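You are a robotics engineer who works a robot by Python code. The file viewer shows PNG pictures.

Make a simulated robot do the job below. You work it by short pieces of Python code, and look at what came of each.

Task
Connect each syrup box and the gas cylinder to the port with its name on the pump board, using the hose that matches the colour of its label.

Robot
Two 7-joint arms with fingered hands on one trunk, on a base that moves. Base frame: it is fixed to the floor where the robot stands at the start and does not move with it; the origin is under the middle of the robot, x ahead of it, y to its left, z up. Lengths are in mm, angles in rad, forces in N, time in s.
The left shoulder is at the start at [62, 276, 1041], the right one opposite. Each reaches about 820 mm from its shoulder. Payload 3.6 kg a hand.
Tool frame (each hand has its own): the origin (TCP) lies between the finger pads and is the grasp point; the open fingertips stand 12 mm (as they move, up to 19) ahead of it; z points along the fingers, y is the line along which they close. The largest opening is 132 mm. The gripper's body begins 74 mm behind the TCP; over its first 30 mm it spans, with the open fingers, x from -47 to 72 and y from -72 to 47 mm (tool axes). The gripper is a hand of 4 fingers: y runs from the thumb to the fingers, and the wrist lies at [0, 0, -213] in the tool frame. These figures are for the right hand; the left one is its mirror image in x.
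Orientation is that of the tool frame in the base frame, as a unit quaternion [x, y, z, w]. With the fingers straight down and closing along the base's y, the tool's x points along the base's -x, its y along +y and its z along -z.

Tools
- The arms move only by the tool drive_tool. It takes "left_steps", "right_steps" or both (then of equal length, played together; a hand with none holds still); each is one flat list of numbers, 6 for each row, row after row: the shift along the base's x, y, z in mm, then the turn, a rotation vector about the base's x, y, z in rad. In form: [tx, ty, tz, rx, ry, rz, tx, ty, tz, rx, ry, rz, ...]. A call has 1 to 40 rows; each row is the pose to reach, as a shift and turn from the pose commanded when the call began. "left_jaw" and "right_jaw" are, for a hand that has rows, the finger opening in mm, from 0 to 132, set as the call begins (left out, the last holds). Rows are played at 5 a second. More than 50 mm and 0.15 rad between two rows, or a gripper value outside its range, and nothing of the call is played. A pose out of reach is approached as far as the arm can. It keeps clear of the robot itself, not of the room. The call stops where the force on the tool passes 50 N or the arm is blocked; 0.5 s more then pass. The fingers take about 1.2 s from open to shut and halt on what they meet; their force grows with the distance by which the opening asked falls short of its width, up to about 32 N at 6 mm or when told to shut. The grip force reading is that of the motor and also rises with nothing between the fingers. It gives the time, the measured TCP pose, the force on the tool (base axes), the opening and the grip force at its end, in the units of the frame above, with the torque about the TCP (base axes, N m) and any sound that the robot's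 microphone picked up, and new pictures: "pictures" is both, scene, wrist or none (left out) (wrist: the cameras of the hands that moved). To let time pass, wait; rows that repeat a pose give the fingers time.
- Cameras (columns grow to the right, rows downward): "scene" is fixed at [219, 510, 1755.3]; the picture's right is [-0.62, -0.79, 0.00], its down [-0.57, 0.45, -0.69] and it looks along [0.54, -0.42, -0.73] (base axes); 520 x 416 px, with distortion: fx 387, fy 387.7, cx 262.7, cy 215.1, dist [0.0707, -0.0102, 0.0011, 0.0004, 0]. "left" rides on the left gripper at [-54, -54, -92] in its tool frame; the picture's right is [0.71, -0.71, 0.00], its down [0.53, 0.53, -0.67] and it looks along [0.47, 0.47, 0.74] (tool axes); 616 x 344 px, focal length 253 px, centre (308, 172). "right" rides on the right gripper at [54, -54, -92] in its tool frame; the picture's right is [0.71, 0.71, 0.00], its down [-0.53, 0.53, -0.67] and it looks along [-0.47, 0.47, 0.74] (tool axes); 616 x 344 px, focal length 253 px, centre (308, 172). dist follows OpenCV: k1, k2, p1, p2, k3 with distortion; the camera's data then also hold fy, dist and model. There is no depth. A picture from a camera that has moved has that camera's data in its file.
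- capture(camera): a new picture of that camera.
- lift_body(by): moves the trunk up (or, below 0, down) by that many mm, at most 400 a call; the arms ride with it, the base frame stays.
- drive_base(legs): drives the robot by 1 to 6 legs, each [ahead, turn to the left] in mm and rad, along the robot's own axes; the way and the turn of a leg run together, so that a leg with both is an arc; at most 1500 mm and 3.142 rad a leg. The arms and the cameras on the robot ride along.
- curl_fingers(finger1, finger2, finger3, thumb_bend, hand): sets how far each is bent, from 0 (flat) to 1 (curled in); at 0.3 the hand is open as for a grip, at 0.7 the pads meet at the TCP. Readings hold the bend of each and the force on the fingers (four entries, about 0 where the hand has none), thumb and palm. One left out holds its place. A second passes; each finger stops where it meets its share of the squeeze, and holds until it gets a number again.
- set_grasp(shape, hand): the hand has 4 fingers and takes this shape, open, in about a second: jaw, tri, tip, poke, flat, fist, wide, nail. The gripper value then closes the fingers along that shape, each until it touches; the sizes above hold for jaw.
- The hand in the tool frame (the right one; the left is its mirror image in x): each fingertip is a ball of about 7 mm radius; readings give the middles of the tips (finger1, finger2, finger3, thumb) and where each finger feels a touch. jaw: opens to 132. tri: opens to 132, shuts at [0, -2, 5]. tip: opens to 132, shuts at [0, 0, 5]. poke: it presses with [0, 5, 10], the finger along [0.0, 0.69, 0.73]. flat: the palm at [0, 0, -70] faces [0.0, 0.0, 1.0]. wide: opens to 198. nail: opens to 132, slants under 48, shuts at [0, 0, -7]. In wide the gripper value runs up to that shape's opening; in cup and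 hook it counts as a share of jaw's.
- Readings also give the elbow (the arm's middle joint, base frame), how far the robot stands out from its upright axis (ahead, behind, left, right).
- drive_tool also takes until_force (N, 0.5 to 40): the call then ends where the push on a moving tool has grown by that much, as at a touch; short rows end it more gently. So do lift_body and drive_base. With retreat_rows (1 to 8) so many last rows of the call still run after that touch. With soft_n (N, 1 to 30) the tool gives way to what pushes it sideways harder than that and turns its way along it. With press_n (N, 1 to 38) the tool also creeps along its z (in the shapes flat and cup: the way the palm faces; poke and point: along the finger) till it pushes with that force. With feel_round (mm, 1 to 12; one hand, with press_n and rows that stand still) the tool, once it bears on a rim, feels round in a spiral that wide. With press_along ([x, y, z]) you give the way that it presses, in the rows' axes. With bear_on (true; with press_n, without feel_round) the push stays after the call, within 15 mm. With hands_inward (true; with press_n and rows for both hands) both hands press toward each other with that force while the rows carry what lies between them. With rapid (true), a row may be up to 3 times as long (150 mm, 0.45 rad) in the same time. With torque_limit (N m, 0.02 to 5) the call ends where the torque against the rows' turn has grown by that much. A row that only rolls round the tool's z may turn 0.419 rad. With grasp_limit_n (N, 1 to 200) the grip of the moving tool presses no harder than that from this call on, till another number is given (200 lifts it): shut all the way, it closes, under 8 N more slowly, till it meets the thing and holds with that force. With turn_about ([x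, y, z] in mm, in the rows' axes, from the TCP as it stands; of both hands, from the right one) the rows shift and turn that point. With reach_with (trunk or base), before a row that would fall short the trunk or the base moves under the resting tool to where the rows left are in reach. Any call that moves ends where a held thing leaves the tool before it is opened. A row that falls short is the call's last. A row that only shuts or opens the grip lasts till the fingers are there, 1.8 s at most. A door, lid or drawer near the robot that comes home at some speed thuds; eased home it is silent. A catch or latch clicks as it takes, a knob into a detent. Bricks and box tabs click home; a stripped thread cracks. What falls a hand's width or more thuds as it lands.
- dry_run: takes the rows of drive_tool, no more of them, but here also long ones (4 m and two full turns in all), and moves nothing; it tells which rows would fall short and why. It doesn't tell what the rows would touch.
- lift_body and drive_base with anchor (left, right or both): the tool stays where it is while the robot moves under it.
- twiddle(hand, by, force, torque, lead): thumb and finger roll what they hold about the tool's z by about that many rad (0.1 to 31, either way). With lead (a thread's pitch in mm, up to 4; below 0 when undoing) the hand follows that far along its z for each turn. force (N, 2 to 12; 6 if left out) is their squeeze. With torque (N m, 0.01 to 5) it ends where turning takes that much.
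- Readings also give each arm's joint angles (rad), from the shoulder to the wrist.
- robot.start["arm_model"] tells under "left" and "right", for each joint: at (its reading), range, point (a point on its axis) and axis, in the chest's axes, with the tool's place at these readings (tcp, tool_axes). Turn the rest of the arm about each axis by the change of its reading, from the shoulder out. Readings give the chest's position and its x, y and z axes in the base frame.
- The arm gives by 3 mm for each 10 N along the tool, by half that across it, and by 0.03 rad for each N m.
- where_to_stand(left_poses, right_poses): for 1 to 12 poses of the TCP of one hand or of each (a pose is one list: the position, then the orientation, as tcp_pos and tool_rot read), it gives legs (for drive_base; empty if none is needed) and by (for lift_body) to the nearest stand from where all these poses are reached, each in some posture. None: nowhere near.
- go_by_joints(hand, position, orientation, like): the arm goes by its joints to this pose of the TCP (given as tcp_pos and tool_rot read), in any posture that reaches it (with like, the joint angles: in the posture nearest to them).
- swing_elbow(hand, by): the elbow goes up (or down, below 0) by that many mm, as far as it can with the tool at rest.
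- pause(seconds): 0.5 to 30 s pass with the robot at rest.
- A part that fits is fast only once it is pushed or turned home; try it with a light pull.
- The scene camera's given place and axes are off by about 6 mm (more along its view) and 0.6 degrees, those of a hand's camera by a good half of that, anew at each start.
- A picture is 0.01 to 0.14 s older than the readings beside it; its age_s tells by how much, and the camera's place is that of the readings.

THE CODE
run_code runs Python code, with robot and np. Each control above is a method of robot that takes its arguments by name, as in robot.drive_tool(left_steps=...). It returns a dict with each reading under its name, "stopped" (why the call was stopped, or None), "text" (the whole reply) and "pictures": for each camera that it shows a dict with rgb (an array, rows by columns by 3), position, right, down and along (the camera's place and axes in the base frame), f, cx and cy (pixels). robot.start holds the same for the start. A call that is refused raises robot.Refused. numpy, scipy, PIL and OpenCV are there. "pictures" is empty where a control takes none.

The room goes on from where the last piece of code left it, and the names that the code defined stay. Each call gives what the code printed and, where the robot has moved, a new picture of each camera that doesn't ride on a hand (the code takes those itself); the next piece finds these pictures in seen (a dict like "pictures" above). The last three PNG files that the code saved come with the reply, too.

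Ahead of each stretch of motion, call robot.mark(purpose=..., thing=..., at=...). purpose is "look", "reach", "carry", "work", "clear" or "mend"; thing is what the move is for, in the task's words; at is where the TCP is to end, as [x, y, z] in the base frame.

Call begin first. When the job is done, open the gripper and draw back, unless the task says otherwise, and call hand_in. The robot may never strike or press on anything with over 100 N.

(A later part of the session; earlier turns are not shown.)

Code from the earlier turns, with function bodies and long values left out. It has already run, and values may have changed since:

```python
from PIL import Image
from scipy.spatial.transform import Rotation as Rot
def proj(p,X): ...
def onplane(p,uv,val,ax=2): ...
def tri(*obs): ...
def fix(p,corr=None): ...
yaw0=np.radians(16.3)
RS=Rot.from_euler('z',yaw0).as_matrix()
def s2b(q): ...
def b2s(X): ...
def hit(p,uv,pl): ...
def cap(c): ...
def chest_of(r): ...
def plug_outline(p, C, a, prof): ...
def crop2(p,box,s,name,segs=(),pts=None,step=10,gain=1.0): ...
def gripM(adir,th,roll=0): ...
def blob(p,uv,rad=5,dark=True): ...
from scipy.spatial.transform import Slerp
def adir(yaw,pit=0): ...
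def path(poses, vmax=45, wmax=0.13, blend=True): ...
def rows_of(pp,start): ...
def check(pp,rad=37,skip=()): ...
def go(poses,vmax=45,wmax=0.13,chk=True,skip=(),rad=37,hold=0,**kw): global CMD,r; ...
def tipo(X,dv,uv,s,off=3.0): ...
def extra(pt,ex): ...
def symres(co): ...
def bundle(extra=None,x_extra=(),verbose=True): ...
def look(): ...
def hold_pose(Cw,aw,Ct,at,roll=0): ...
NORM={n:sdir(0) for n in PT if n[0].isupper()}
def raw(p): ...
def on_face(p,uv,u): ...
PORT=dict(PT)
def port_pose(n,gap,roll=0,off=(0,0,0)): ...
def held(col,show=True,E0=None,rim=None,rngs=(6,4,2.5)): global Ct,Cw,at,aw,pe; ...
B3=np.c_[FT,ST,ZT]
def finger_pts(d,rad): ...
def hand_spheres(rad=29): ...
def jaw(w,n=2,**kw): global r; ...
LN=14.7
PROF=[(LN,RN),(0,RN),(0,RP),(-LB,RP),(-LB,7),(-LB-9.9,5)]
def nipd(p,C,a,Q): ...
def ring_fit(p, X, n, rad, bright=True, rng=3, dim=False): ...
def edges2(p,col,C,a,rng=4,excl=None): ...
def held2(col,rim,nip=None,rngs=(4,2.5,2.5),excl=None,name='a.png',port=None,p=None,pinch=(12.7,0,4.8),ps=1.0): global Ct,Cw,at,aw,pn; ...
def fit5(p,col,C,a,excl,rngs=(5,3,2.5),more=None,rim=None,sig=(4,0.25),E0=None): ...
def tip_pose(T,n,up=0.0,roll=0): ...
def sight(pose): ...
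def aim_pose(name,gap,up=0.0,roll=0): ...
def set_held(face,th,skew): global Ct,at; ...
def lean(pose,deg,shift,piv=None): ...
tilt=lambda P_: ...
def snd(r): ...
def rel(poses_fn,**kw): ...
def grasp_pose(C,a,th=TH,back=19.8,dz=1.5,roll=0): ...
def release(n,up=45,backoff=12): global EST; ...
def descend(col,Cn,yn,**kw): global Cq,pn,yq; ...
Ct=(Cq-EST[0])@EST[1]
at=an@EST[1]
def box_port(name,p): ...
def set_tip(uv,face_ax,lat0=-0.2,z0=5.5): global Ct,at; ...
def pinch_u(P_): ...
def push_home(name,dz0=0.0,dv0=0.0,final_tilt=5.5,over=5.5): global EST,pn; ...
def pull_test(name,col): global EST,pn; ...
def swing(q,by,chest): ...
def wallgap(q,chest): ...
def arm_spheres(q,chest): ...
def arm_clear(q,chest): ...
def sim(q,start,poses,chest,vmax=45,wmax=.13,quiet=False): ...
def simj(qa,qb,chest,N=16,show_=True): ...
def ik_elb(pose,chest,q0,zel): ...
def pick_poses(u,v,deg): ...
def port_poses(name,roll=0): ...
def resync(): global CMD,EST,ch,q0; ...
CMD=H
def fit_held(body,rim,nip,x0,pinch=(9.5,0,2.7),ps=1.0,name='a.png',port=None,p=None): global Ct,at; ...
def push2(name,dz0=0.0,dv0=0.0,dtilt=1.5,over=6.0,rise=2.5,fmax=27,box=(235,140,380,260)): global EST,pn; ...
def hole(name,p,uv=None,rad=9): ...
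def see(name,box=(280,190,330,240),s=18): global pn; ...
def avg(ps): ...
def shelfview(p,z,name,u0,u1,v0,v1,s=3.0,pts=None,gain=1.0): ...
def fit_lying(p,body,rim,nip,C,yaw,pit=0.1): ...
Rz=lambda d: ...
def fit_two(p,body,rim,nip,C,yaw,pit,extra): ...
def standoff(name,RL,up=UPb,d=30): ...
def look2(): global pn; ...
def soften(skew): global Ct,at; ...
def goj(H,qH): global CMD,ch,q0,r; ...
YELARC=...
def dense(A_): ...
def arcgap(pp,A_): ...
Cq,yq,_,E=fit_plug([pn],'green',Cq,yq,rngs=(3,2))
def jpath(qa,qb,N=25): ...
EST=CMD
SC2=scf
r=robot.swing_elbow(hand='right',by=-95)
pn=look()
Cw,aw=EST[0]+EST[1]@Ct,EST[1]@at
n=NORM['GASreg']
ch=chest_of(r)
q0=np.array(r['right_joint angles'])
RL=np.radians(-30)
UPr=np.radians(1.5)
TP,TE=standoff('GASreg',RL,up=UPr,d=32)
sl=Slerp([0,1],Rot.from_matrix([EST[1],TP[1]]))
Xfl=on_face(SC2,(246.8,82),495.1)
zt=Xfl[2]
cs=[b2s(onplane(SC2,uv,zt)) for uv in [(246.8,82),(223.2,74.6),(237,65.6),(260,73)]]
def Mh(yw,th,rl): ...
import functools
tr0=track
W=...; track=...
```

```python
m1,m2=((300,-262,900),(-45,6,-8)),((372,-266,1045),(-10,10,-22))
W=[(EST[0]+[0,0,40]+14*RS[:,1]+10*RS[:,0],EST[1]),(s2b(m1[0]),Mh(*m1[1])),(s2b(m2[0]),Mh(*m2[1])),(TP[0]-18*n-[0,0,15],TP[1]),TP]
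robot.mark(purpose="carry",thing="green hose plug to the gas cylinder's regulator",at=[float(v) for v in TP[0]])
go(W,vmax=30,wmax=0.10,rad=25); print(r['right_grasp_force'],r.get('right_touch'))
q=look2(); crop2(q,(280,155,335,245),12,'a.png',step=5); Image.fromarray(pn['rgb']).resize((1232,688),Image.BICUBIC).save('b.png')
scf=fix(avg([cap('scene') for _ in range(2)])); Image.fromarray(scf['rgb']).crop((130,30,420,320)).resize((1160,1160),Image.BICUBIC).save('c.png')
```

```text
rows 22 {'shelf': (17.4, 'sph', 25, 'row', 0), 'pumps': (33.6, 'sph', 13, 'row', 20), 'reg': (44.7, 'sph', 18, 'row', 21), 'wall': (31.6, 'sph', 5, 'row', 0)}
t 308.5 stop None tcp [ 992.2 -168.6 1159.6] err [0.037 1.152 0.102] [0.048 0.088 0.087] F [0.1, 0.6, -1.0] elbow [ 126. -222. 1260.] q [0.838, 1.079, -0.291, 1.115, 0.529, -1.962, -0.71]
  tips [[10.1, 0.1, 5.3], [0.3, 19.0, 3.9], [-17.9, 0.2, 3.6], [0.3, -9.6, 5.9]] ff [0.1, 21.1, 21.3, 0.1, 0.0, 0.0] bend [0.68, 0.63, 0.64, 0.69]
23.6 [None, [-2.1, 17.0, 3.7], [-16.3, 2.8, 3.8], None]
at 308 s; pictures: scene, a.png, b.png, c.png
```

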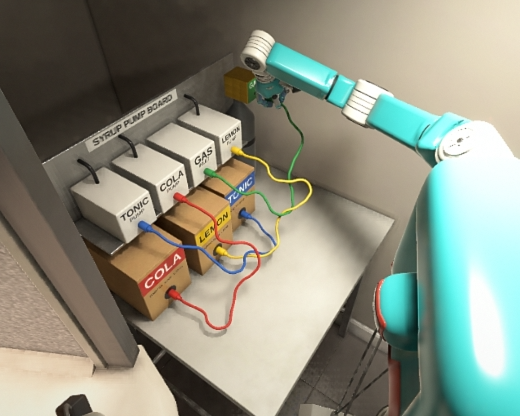

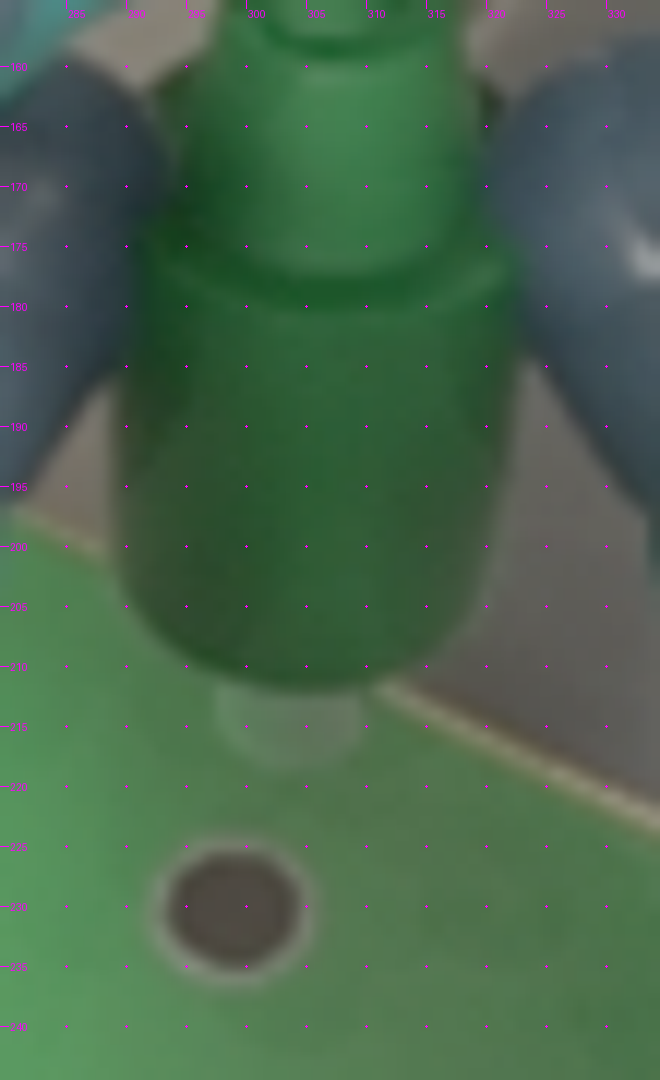

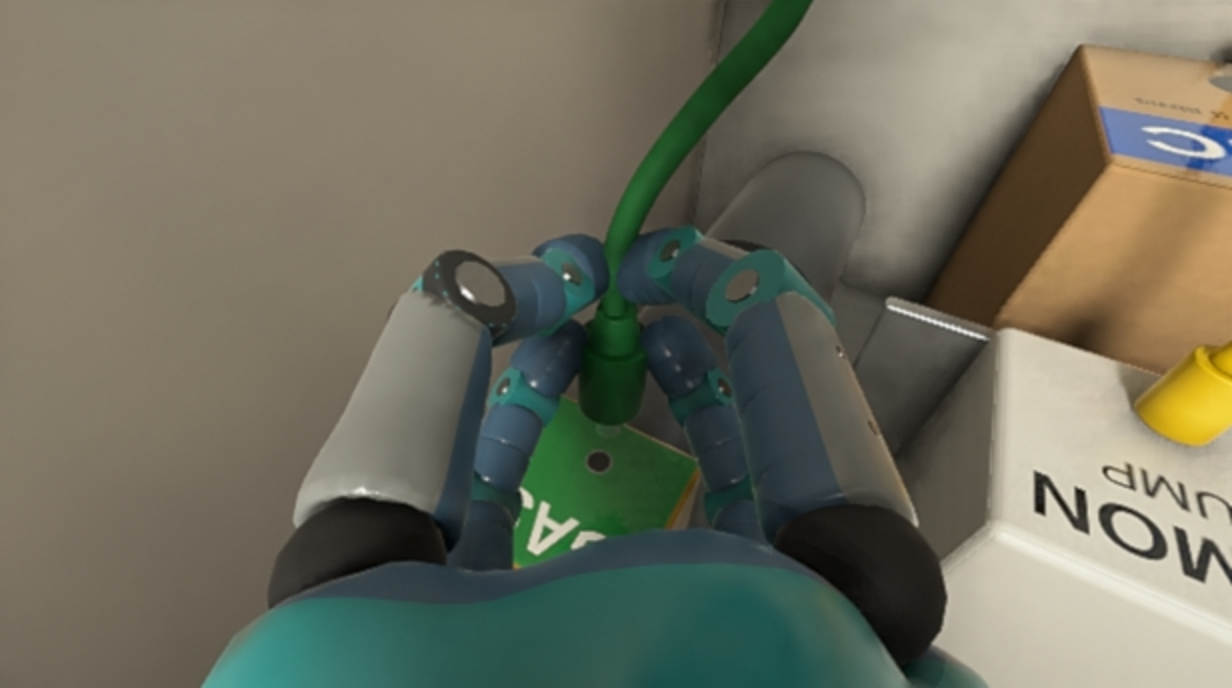

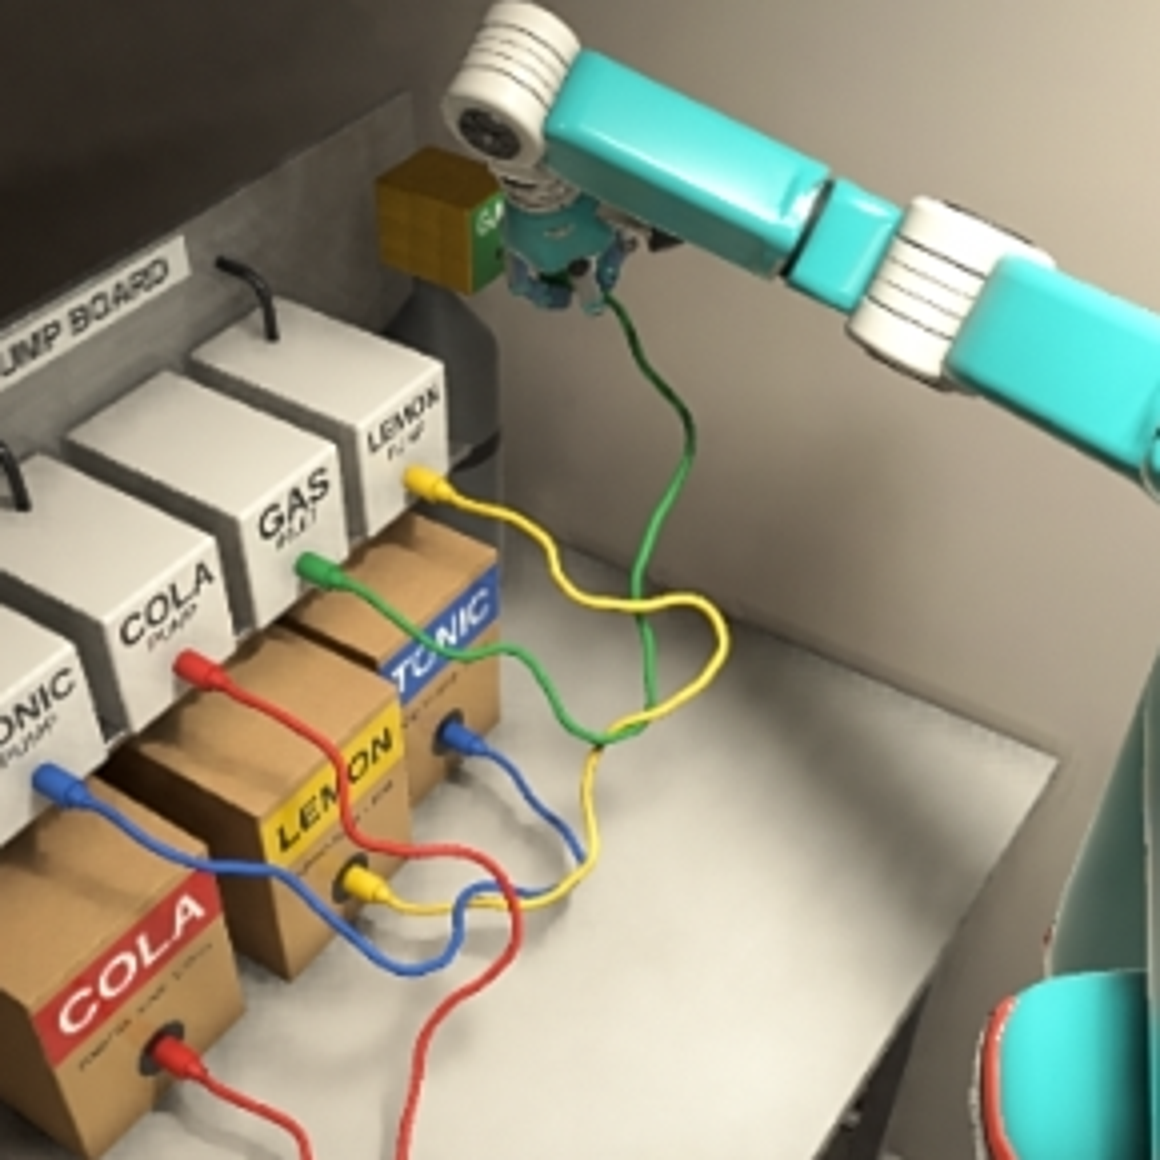

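```python
body=[(305,212.3),(298,211.2),(312,211),(292.5,207.5),(317.5,207.3),(288.7,200),(321,200),(288.5,190),(322.3,190)]
fit_held(body,[(307,181),(299,180),(315,180.2)],[(303.7,218.6),(297.4,213.5),(309.8,213.5),(299.3,217),(308.3,217)],[38,1,5,0,0.04,0],pinch=(12.7,0,4.3),port='GASreg')
X0=hit(pn,(299,230.5),(PORT['GASreg'],n)); c1,rr1,uv1=ring_fit(pn,X0,n,4.75,True,1); print(b2s(c1),rr1,uv1)
uvs=blob(SC2,proj(SC2,PORT['GASreg']),3); X,e=tri((pn,uv1),(SC2,uvs)); print(b2s(X),e)
```

```text
face [37.644  0.955  5.049] theta 0.9 skew 2.9 bias -0.17 res [ 0.3  0.5  0.2 -0.  -0.2 -0.4 -0.1 -0.3 -0.2  0.3  0.1  0.1 -0.2  0.5  0.3 -0.1 -0.1  0.1 -0.1]
dir [ 0.999 -0.004  0.05 ] tip [ 462.586 -267.528 1157.84 ] tip px [303.656 214.133]
[ 495.138 -274.478 1152.307] 4.807663941159747 [298.93  230.329]
[ 496.128 -274.559 1150.731] [1.0, 1.0]
at 308 s; pictures: a.png
```

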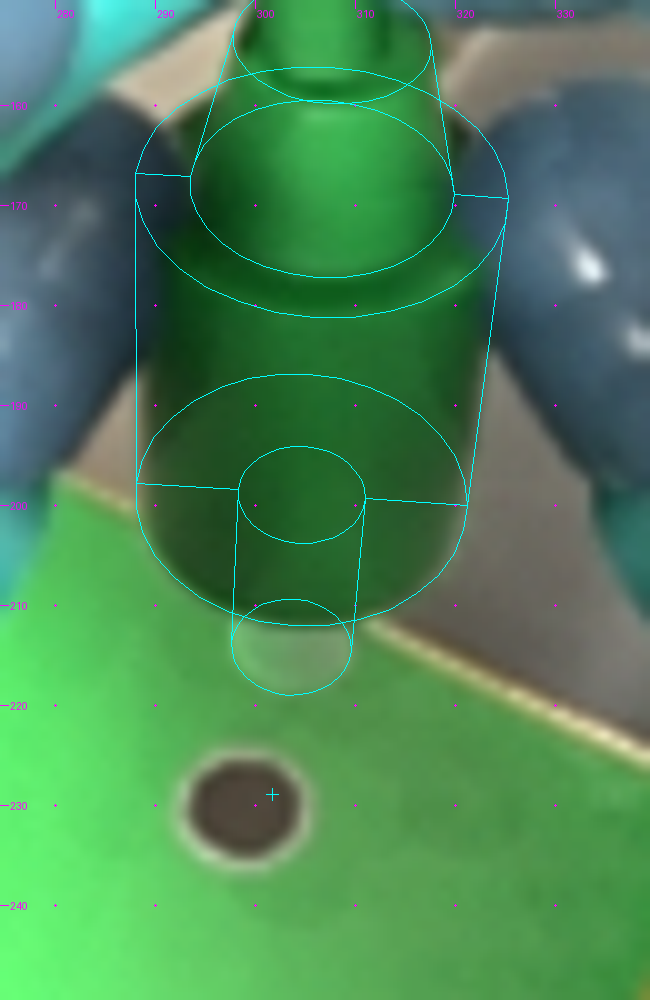

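```python
soften(2.0); UPr=np.radians(2.0)
PORT['GASreg']=hit(pn,uv1,(s2b([496,0,0]),n)); print(b2s(PORT['GASreg']))
robot.mark(purpose="work",thing="push the green plug into the regulator's port",at=[float(v) for v in tip_pose(PORT['GASreg']+LN*n,n,UPr,RL)[0]])
P5=aim_pose('GASreg',5,UPr,RL); print('hand axes in shelf',(P5[1]@B3).T@RS)
go([P5],vmax=8,wmax=0.04,chk=False,until_force=4); print(r['right_grasp_force'],r.get('right_touch'))
see('GASreg',box=(280,190,330,240))
```

```text
[ 496.    -274.757 1151.853]
hand axes in shelf [[ 0.999  0.038  0.031]
 [ 0.017 -0.865  0.501]
 [ 0.046 -0.5   -0.865]]
t 310.8 stop None tcp [1022.2 -165.4 1156.7] err [ 1.348  0.468 -0.358] [ 0.16  -0.234 -0.   ] F [-0.8, 0.4, -0.9] elbow [ 145. -190. 1280.] q [0.976, 1.023, -0.36, 0.859, 0.469, -1.848, -0.782]
  tips [[8.7, 0.3, 5.0], [0.3, 19.0, 3.9], [-17.9, 0.2, 3.6], [0.3, -9.6, 5.9]] ff [0.0, 26.6, 26.7, 0.0, 0.0, 0.0] bend [0.68, 0.63, 0.64, 0.69]
23.6 [None, [-2.2, 16.7, 4.7], [-15.9, 1.4, 4.1], None]
meas-EST [ 0.598 -0.432 -0.196]
tip [ 491.215 -272.927 1154.964] px [303.656 214.133] port px [303.633 213.945]
at 311 s; pictures: scene, a.png
```

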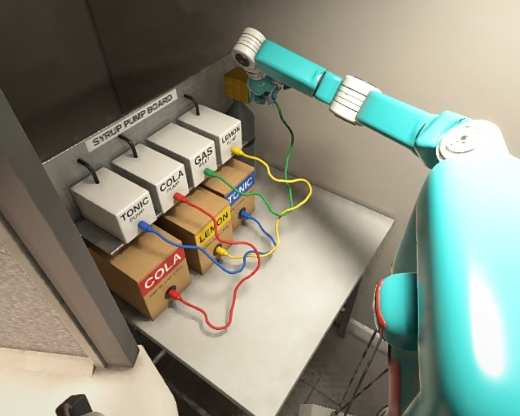

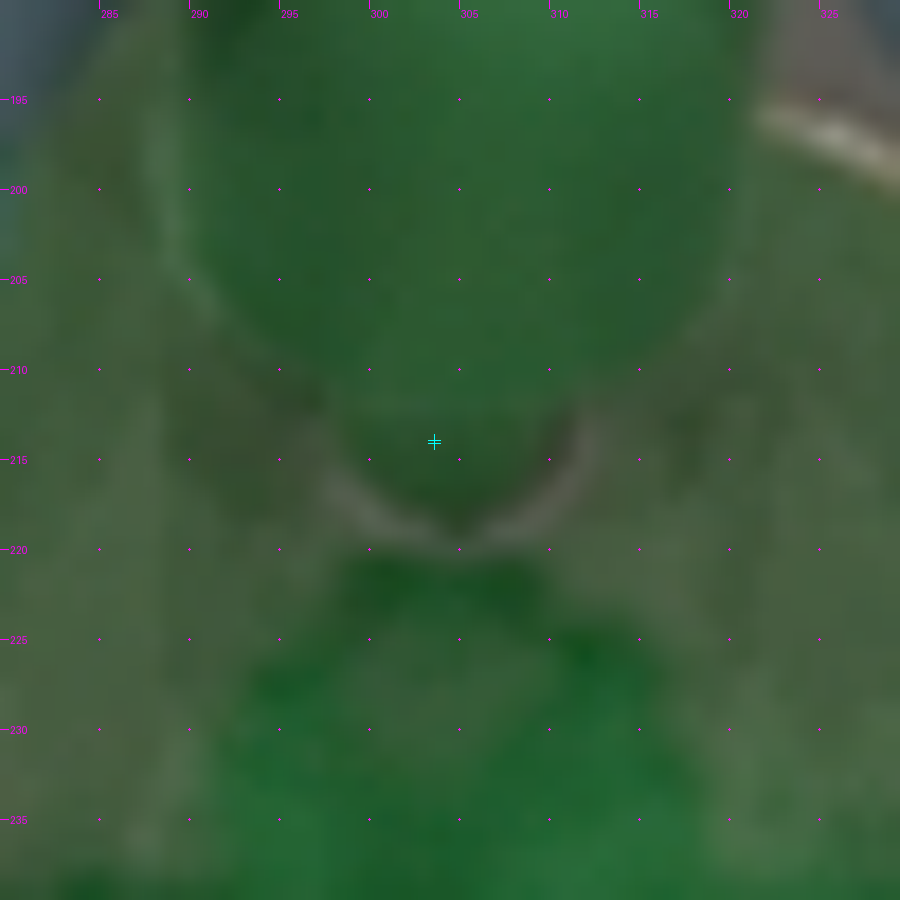

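```python
PORT['GASreg']=hit(pn,(304.6,213.9),(PORT['GASreg'],n)); print(b2s(PORT['GASreg']))
go([aim_pose('GASreg',3,UPr,RL),aim_pose('GASreg',0.0,UPr,RL)],vmax=1.8,wmax=.02,until_force=2.5,chk=False); print(r['right_grasp_force'],r.get('right_touch'))
see('GASreg',box=(280,190,330,240),s=12); print('tilt',tilt(EST))
if not r['stopped']: push2('GASreg',dtilt=2.5,over=7.0,rise=1.2,fmax=24)
```

```text
[ 496.    -274.228 1151.495]
t 312.4 stop None tcp [1025.  -167.8 1153.6] err [-1.013 -2.097  0.027] [ 0.16  -0.234 -0.   ] F [-1.9, 0.6, -1.3] elbow [ 151. -189. 1280.] q [0.993, 1.012, -0.368, 0.817, 0.461, -1.824, -0.794]
  tips [[9.6, -0.6, 5.1], [0.3, 19.0, 3.9], [-17.9, 0.2, 3.6], [0.3, -9.6, 5.9]] ff [0.0, 26.6, 26.7, 0.0, 0.0, 0.1] bend [0.68, 0.63, 0.64, 0.69]
24.3 [None, [-2.4, 16.9, 3.5], [-16.3, 2.0, 3.8], None]
meas-EST [-0.912 -1.433  0.207]
tip [ 495.767 -274.487 1151.536] px [303.656 214.133] port px [304.036 214.476]
tilt 2.682587974517002
t 313.6 stop None tcp [1027.4 -165.5 1154.6] err [-3.004 -0.811  1.023] [ 0.27  -0.117 -0.008] F [-2.1, 0.7, -0.8] elbow [ 153. -184. 1286.] q [1.014, 1.002, -0.377, 0.777, 0.454, -1.805, -0.805]
  tips [[9.6, -0.6, 5.1], [0.3, 19.0, 3.9], [-17.9, 0.2, 3.6], [0.3, -9.6, 5.9]] ff [0.1, 28.0, 26.7, 0.0, 0.0, 0.0] bend [0.68, 0.63, 0.64, 0.69]
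F shelf [-1.819  1.261 -0.8  ]
level by 2.310323281699766 0.14253644215906291
t 316.3 stop None tcp [1040.1 -162.3 1155.9] err [-6.66  -2.242 -0.696] [-0.045  1.029 -0.128] F [-16.8, -0.5, -4.1] elbow [ 160. -169. 1295.] q [1.075, 0.974, -0.398, 0.661, 0.433, -1.731, -0.846]
  tips [[9.6, -0.6, 5.1], [0.3, 19.0, 3.9], [-17.9, 0.2, 3.6], [0.3, -9.6, 5.9]] ff [0.0, 34.8, 30.3, 0.1, 0.1, 0.0] bend [0.68, 0.63, 0.64, 0.69]
   heard snap
['heard: snap']
F shelf [-16.265   4.235  -4.1  ] [None, [-2.5, 17.3, 4.5], [-14.8, 2.1, 4.0], None]
tilt 4.225411438306776 face gap 0.2261730579922333 meas-CMD [-7.112 -0.922 -1.179]
at 316 s; pictures: scene, a.png, b.png
```

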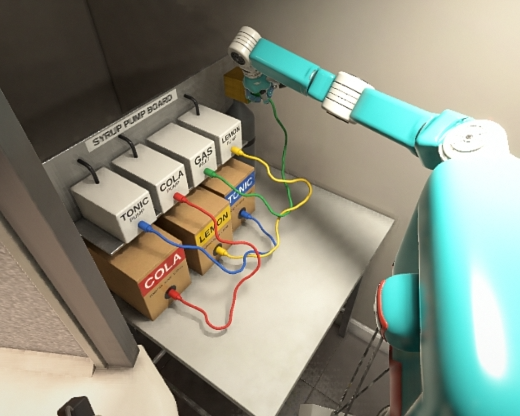

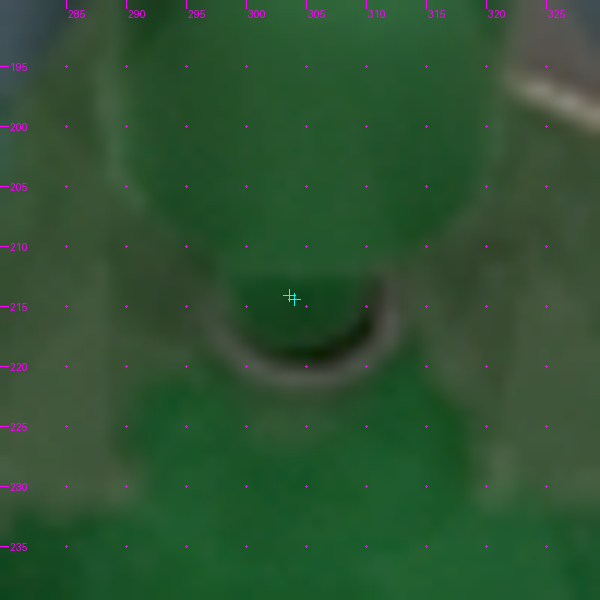

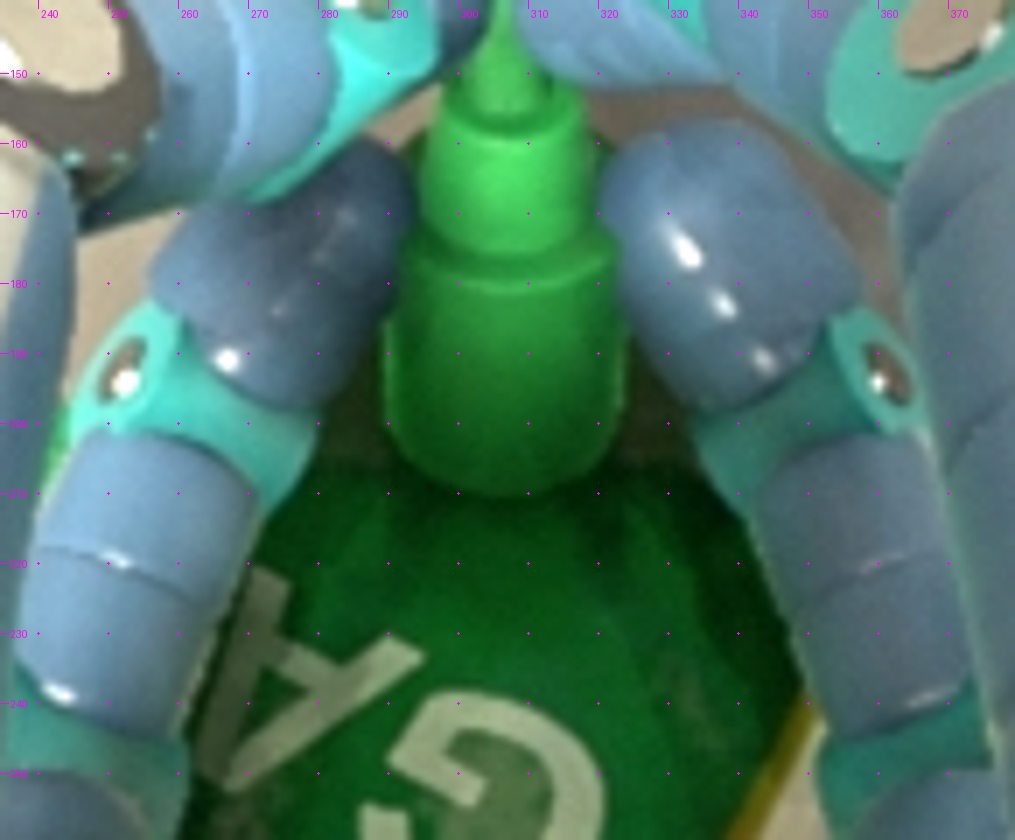

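```python
pull_test('GASreg','green'); print(r.get('right_touch'))
ch=chest_of(r); q0=np.array(r['right_joint angles'])
upv=-CMD[1][:,2]; A1=(CMD[0]-8*n+3*upv,CMD[1]); A2=(CMD[0]-24*n+42*upv,CMD[1]); print(b2s(A2[0]))
for p,mh in [((365,-225,1205),(0,18,-30)),((345,-215,1210),(0,28,-30)),((330,-200,1215),(0,38,-25))]:
    A3=(s2b(p),Mh(*mh)); print(p,mh)
    for lim in (-1.72,-1.95):
        track=functools.partial(tr0,lim=lim); qq=sim(q0,CMD,[A1,A2,A3],ch)
    track=tr0; check(path([A2,A3],20),37)
```

```text
t 317.8 stop None tcp [1038.9 -162.  1153.8] err [ 3.093  1.261 -1.853] [-0.055  0.098  0.07 ] F [5.8, 2.1, -2.9] elbow [ 151. -181. 1283.] q [1.014, 1.002, -0.372, 0.78, 0.45, -1.768, -0.81]
  tips [[9.6, -0.6, 5.1], [0.3, 19.0, 3.9], [-17.9, 0.2, 3.6], [0.3, -9.6, 5.9]] ff [0.0, 26.7, 25.5, 0.1, 0.0, 0.0] bend [0.68, 0.63, 0.64, 0.69]
[]
pull F shelf [ 7.014  0.293 -2.39 ] face gap 1.2654756682090957
[None, [-1.8, 17.1, 3.4], [-15.9, 1.4, 3.8], None]
[ 425.759 -251.612 1191.886]
(365, -225, 1205) (0, 18, -30)
  rows 6 {'wall': (18, 2, 5)} jmargin [1.83 1.02 1.59 0.84 1.76 0.24 2.4 ] err 0.0 q end [ 1.01  1.55 -0.9   1.68  1.1  -1.74 -0.03] elbow [  75. -290. 1367.]
  rows 6 {'wall': (25, 2, 5)} jmargin [1.86 1.21 2.04 0.85 2.01 0.06 2.23] err 0.0 q end [ 0.7   1.35 -0.38  1.66  0.85 -1.95 -0.18] elbow [  84. -283. 1300.]
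rows 6 {'pumps': (45.6, 'sph', 15, 'row', 0), 'reg': (42.0, 'sph', 19, 'row', 0)}
(345, -215, 1210) (0, 28, -30)
  rows 7 {'wall': (0, 2, 6)} jmargin [1.83 0.92 1.62 0.6  1.8  0.24 2.42] err 0.1 q end [ 0.9   1.65 -0.84  1.91  1.04 -1.66  0.19] elbow [  49. -308. 1377.]
  rows 7 {'wall': (4, 2, 6)} jmargin [1.68 1.17 2.08 0.63 2.05 0.06 2.24] err 0.1 q end [ 0.53  1.4  -0.25  1.89  0.81 -1.91 -0.  ] elbow [  59. -304. 1295.]
rows 7 {'pumps': (45.9, 'sph', 15, 'row', 0), 'reg': (43.0, 'sph', 19, 'row', 0)}
(330, -200, 1215) (0, 38, -25)
  rows 8 {'wall': (-15, 2, 7)} jmargin [1.81 0.78 1.57 0.41 1.78 0.25 2.44] err 0.1 q end [ 0.81  1.78 -0.81  2.1   0.99 -1.48  0.39] elbow [  18. -323. 1399.]
  rows 8 {'wall': (-13, 2, 7)} jmargin [1.47 1.17 2.15 0.44 2.06 0.07 2.24] err 0.1 q end [ 0.32  1.39 -0.04  2.07  0.75 -1.82  0.1 ] elbow [  33. -321. 1280.]
rows 8 {'pumps': (45.9, 'sph', 15, 'row', 0), 'reg': (43.3, 'sph', 19, 'row', 0)}
at 318 s; pictures: scene, b.png
```

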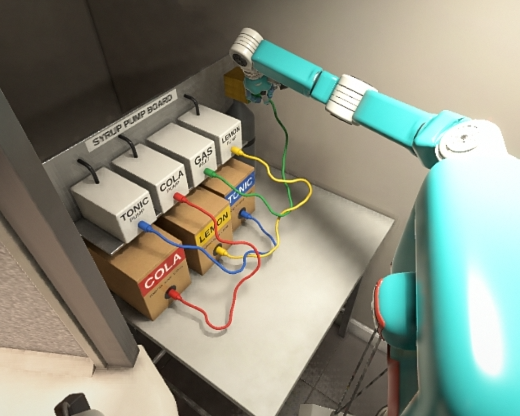

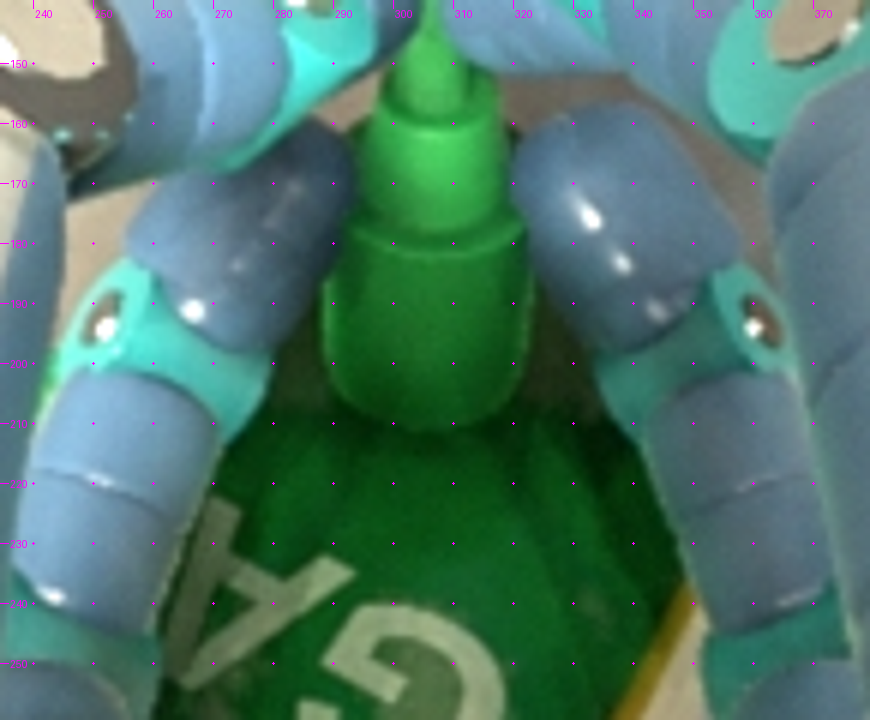

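```python
A3=(s2b([372,-130,1240]),Mh(-12,6,-22)); ok=True
for lim in (-1.72,-1.95):
    track=functools.partial(tr0,lim=lim); tr=track(q0,path([CMD,A1,A2,A3],30,.12),ch); g=min(wallgap(qq,ch) for qq,e in tr); print(lim,g,tr[-1][1].round()); ok&=g>18
track=tr0; check(path([A2,A3],20),40)
if ok:
    EST=CMD
    robot.mark(purpose="clear",thing="the seated green plug",at=[float(v) for v in A3[0]])
    jaw(32,2)
    go([A1,A2,A3],vmax=26,wmax=0.1,chk=False,right_jaw=50)
    pn=avg([look() for _ in range(2)]); Image.fromarray(pn['rgb']).resize((1232,688),Image.BICUBIC).save('b.png')
    scf=fix(avg([cap('scene') for _ in range(3)])); Image.fromarray(scf['rgb']).crop((60,30,400,370)).resize((1190,1190),Image.BICUBIC).save('c.png')
```

```text
-1.72 79.15082840236323 [ 126. -207. 1437.]
-1.95 83.65896954745153 [ 135. -214. 1392.]
rows 10 {'pumps': (41.7, 'sph', 15, 'row', 0), 'reg': (37.2, 'sph', 20, 'row', 0)}
t 319.5 stop None tcp [1038.1 -162.7 1154.5] err [ 2.293  0.561 -1.153] [-0.03   0.206  0.047] F [0.7, 0.1, -0.9] elbow [ 153. -180. 1285.] q [1.019, 1.0, -0.375, 0.771, 0.447, -1.766, -0.813]
  tips [[23.5, 0.8, 4.1], [-0.6, 23.6, 4.9], [-22.8, 0.6, 4.9], [0.1, -22.6, 5.1]] ff [0.1, 0.4, 0.0, 0.1, 0.0, 0.0] bend [0.6, 0.6, 0.6, 0.6]
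  width 33.6 grasp 0.1 touch [None, [-4.3, 19.3, 5.2], None, None]
t 322.0 stop None tcp [ 916.3  -50.6 1240.5] err [-1.234 -1.233  0.5  ] [-0.15   0.112  0.231] F [-0.1, 0.2, 0.6] elbow [ 134. -211. 1377.] q [1.339, 1.265, -1.025, 1.333, 1.304, -2.014, 0.052]
  tips [[30.8, -0.1, 4.6], [0.2, 31.1, 4.7], [-32.5, -0.3, 5.4], [0.2, -31.6, 4.9]] ff [0.0, 0.0, 0.0, 0.0, 0.1, 0.1] bend [0.55, 0.55, 0.55, 0.55]
at 322 s; pictures: scene, b.png, c.png
```

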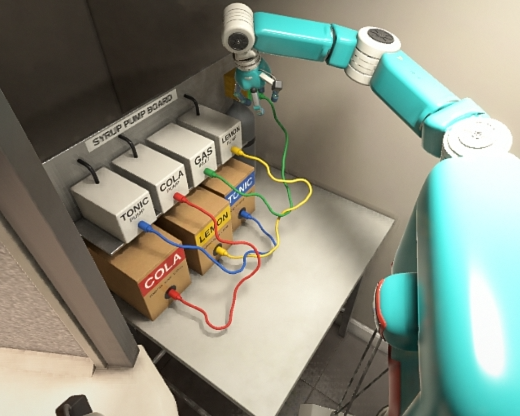

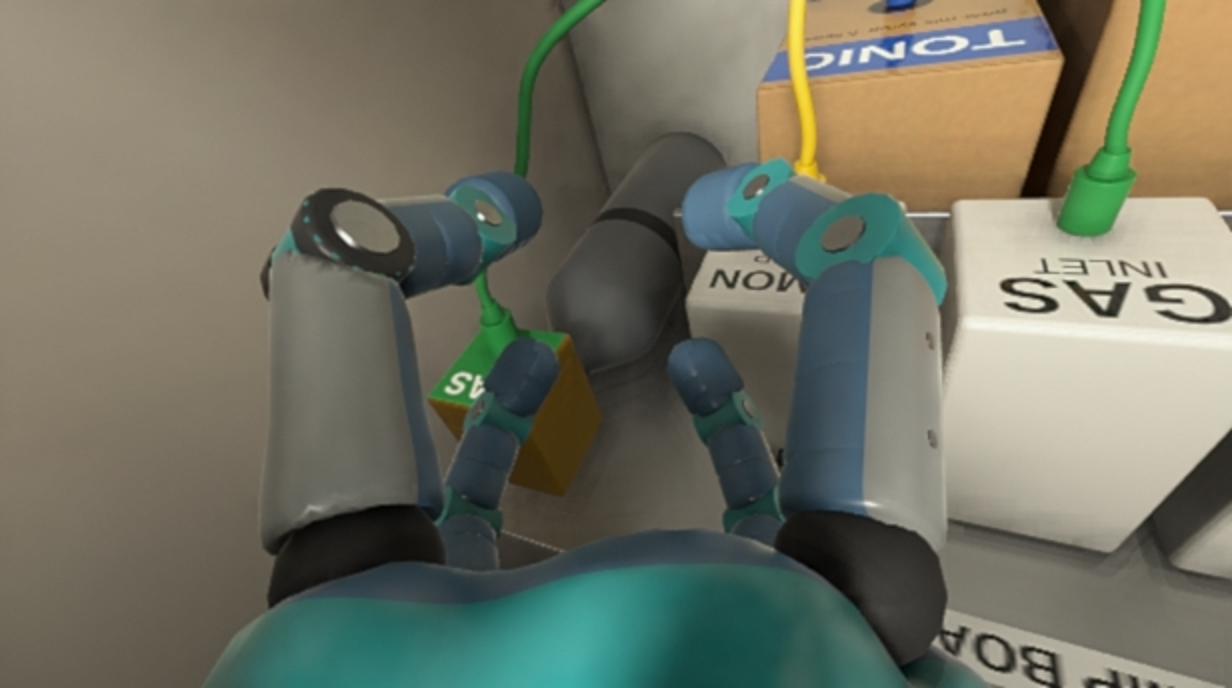

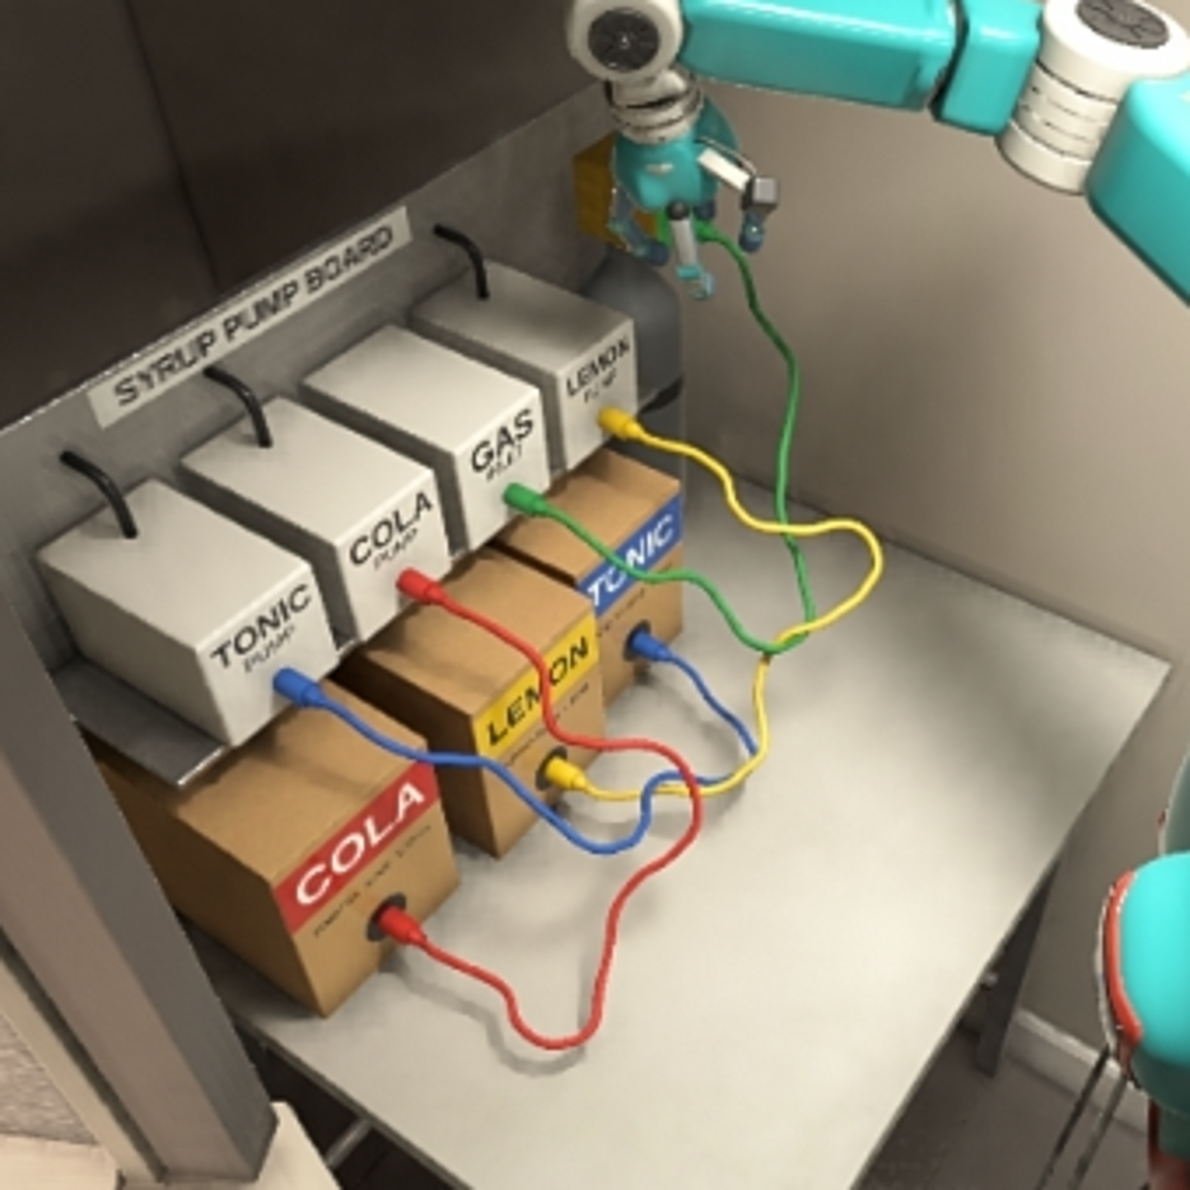

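```python
scf=fix(avg([cap('scene') for _ in range(4)])); pn=avg([look() for _ in range(3)])
tiles=[]
for k in ['COLAbox','LEMONbox','TONICbox','TONICpump','COLApump','GASinlet','LEMONpump']:
    u_,v_=proj(scf,PORT[k]-12*NORM[k]); crop2(scf,(u_-14,v_-14,u_+14,v_+14),11,'t.png',plug_outline(scf,PORT[k],NORM[k],PROF[2:]),gain=1.05,step=100); tiles.append(Image.open('t.png').copy().resize((308,308)))
u_,v_=proj(pn,PORT['GASreg']-12*n); crop2(pn,(u_-22,v_-22,u_+22,v_+22),7,'t.png',plug_outline(pn,PORT['GASreg'],n,PROF[2:]),gain=1.6,step=1000); tiles.append(Image.open('t.png').copy().resize((308,308)))
im=Image.new('RGB',(308*4,616))
for i,t_ in enumerate(tiles): im.paste(t_,(308*(i%4),308*(i//4)))
im.save('a.png')
s0=robot.start['pictures']['scene']['rgb']
im=Image.new('RGB',(1320,960)); im.paste(Image.fromarray(s0).crop((60,40,280,360)).resize((660,960),Image.BICUBIC),(0,0)); im.paste(Image.fromarray(scf['rgb']).crop((60,40,280,360)).resize((660,960),Image.BICUBIC),(660,0)); im.save('b.png')
print(r['left_shape'],r['left_bend'],r['left_contact_force'],r['right_grip_width'],r['right_contact_force'])
```

```text
fingers [1.0, 0.55, 0.3, 0.55] [-0.3, 0.4, -0.1] 50.2 [-0.1, 0.2, 0.6]
at 322 s; pictures: t.png, a.png, b.png
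```

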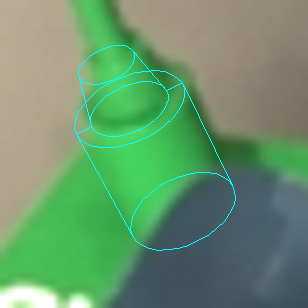

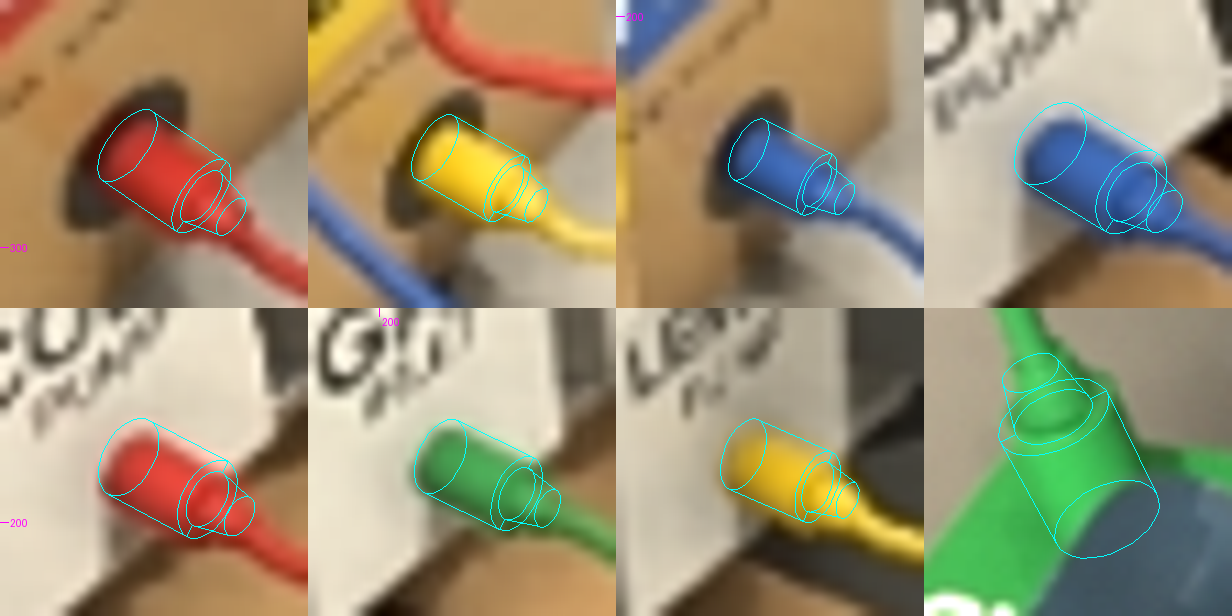

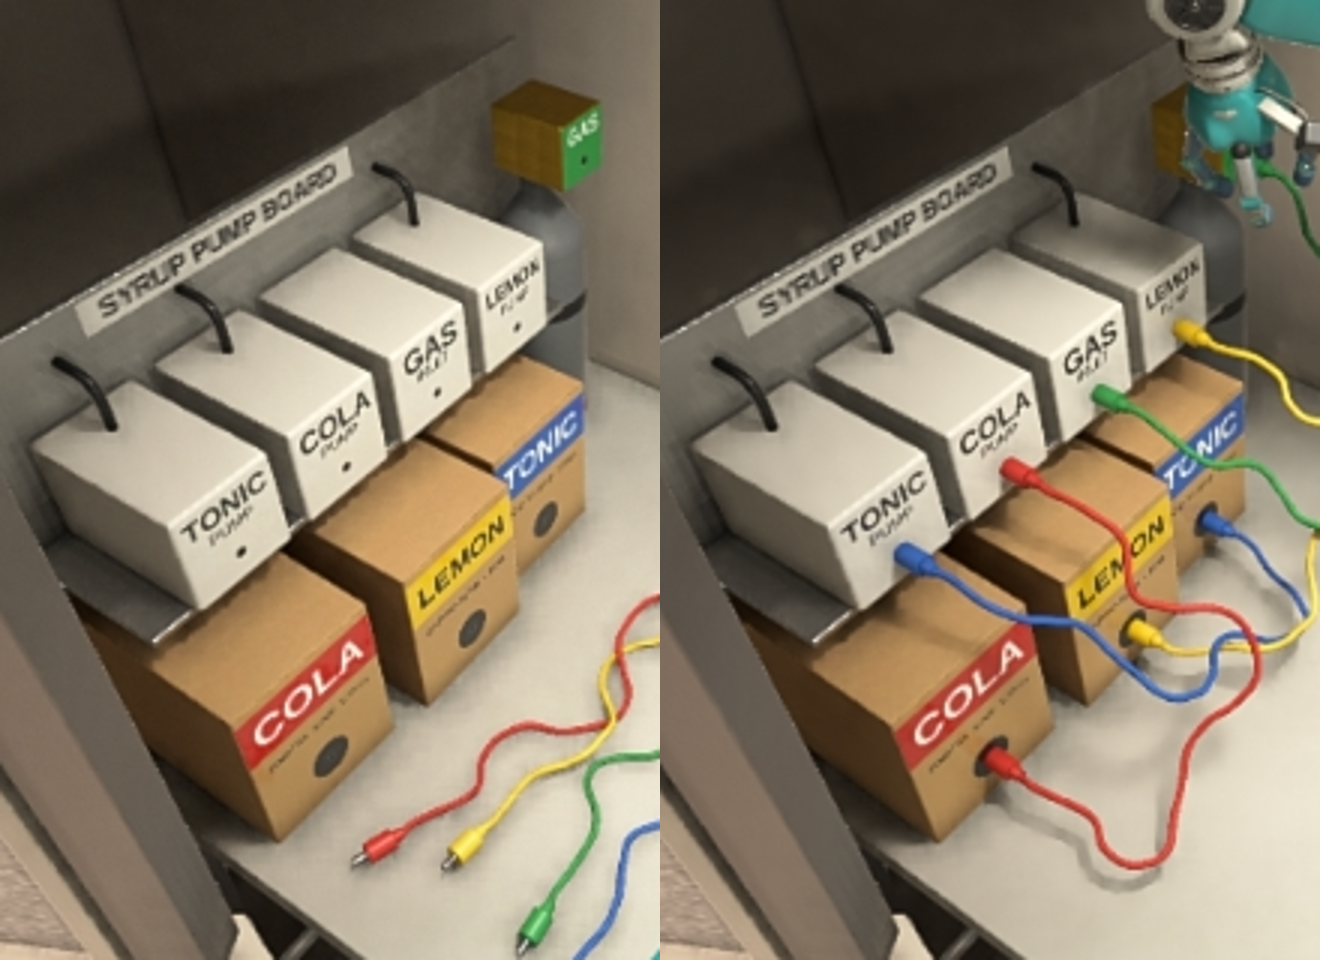

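Request:
hand_in()

```text
Handed in.
```

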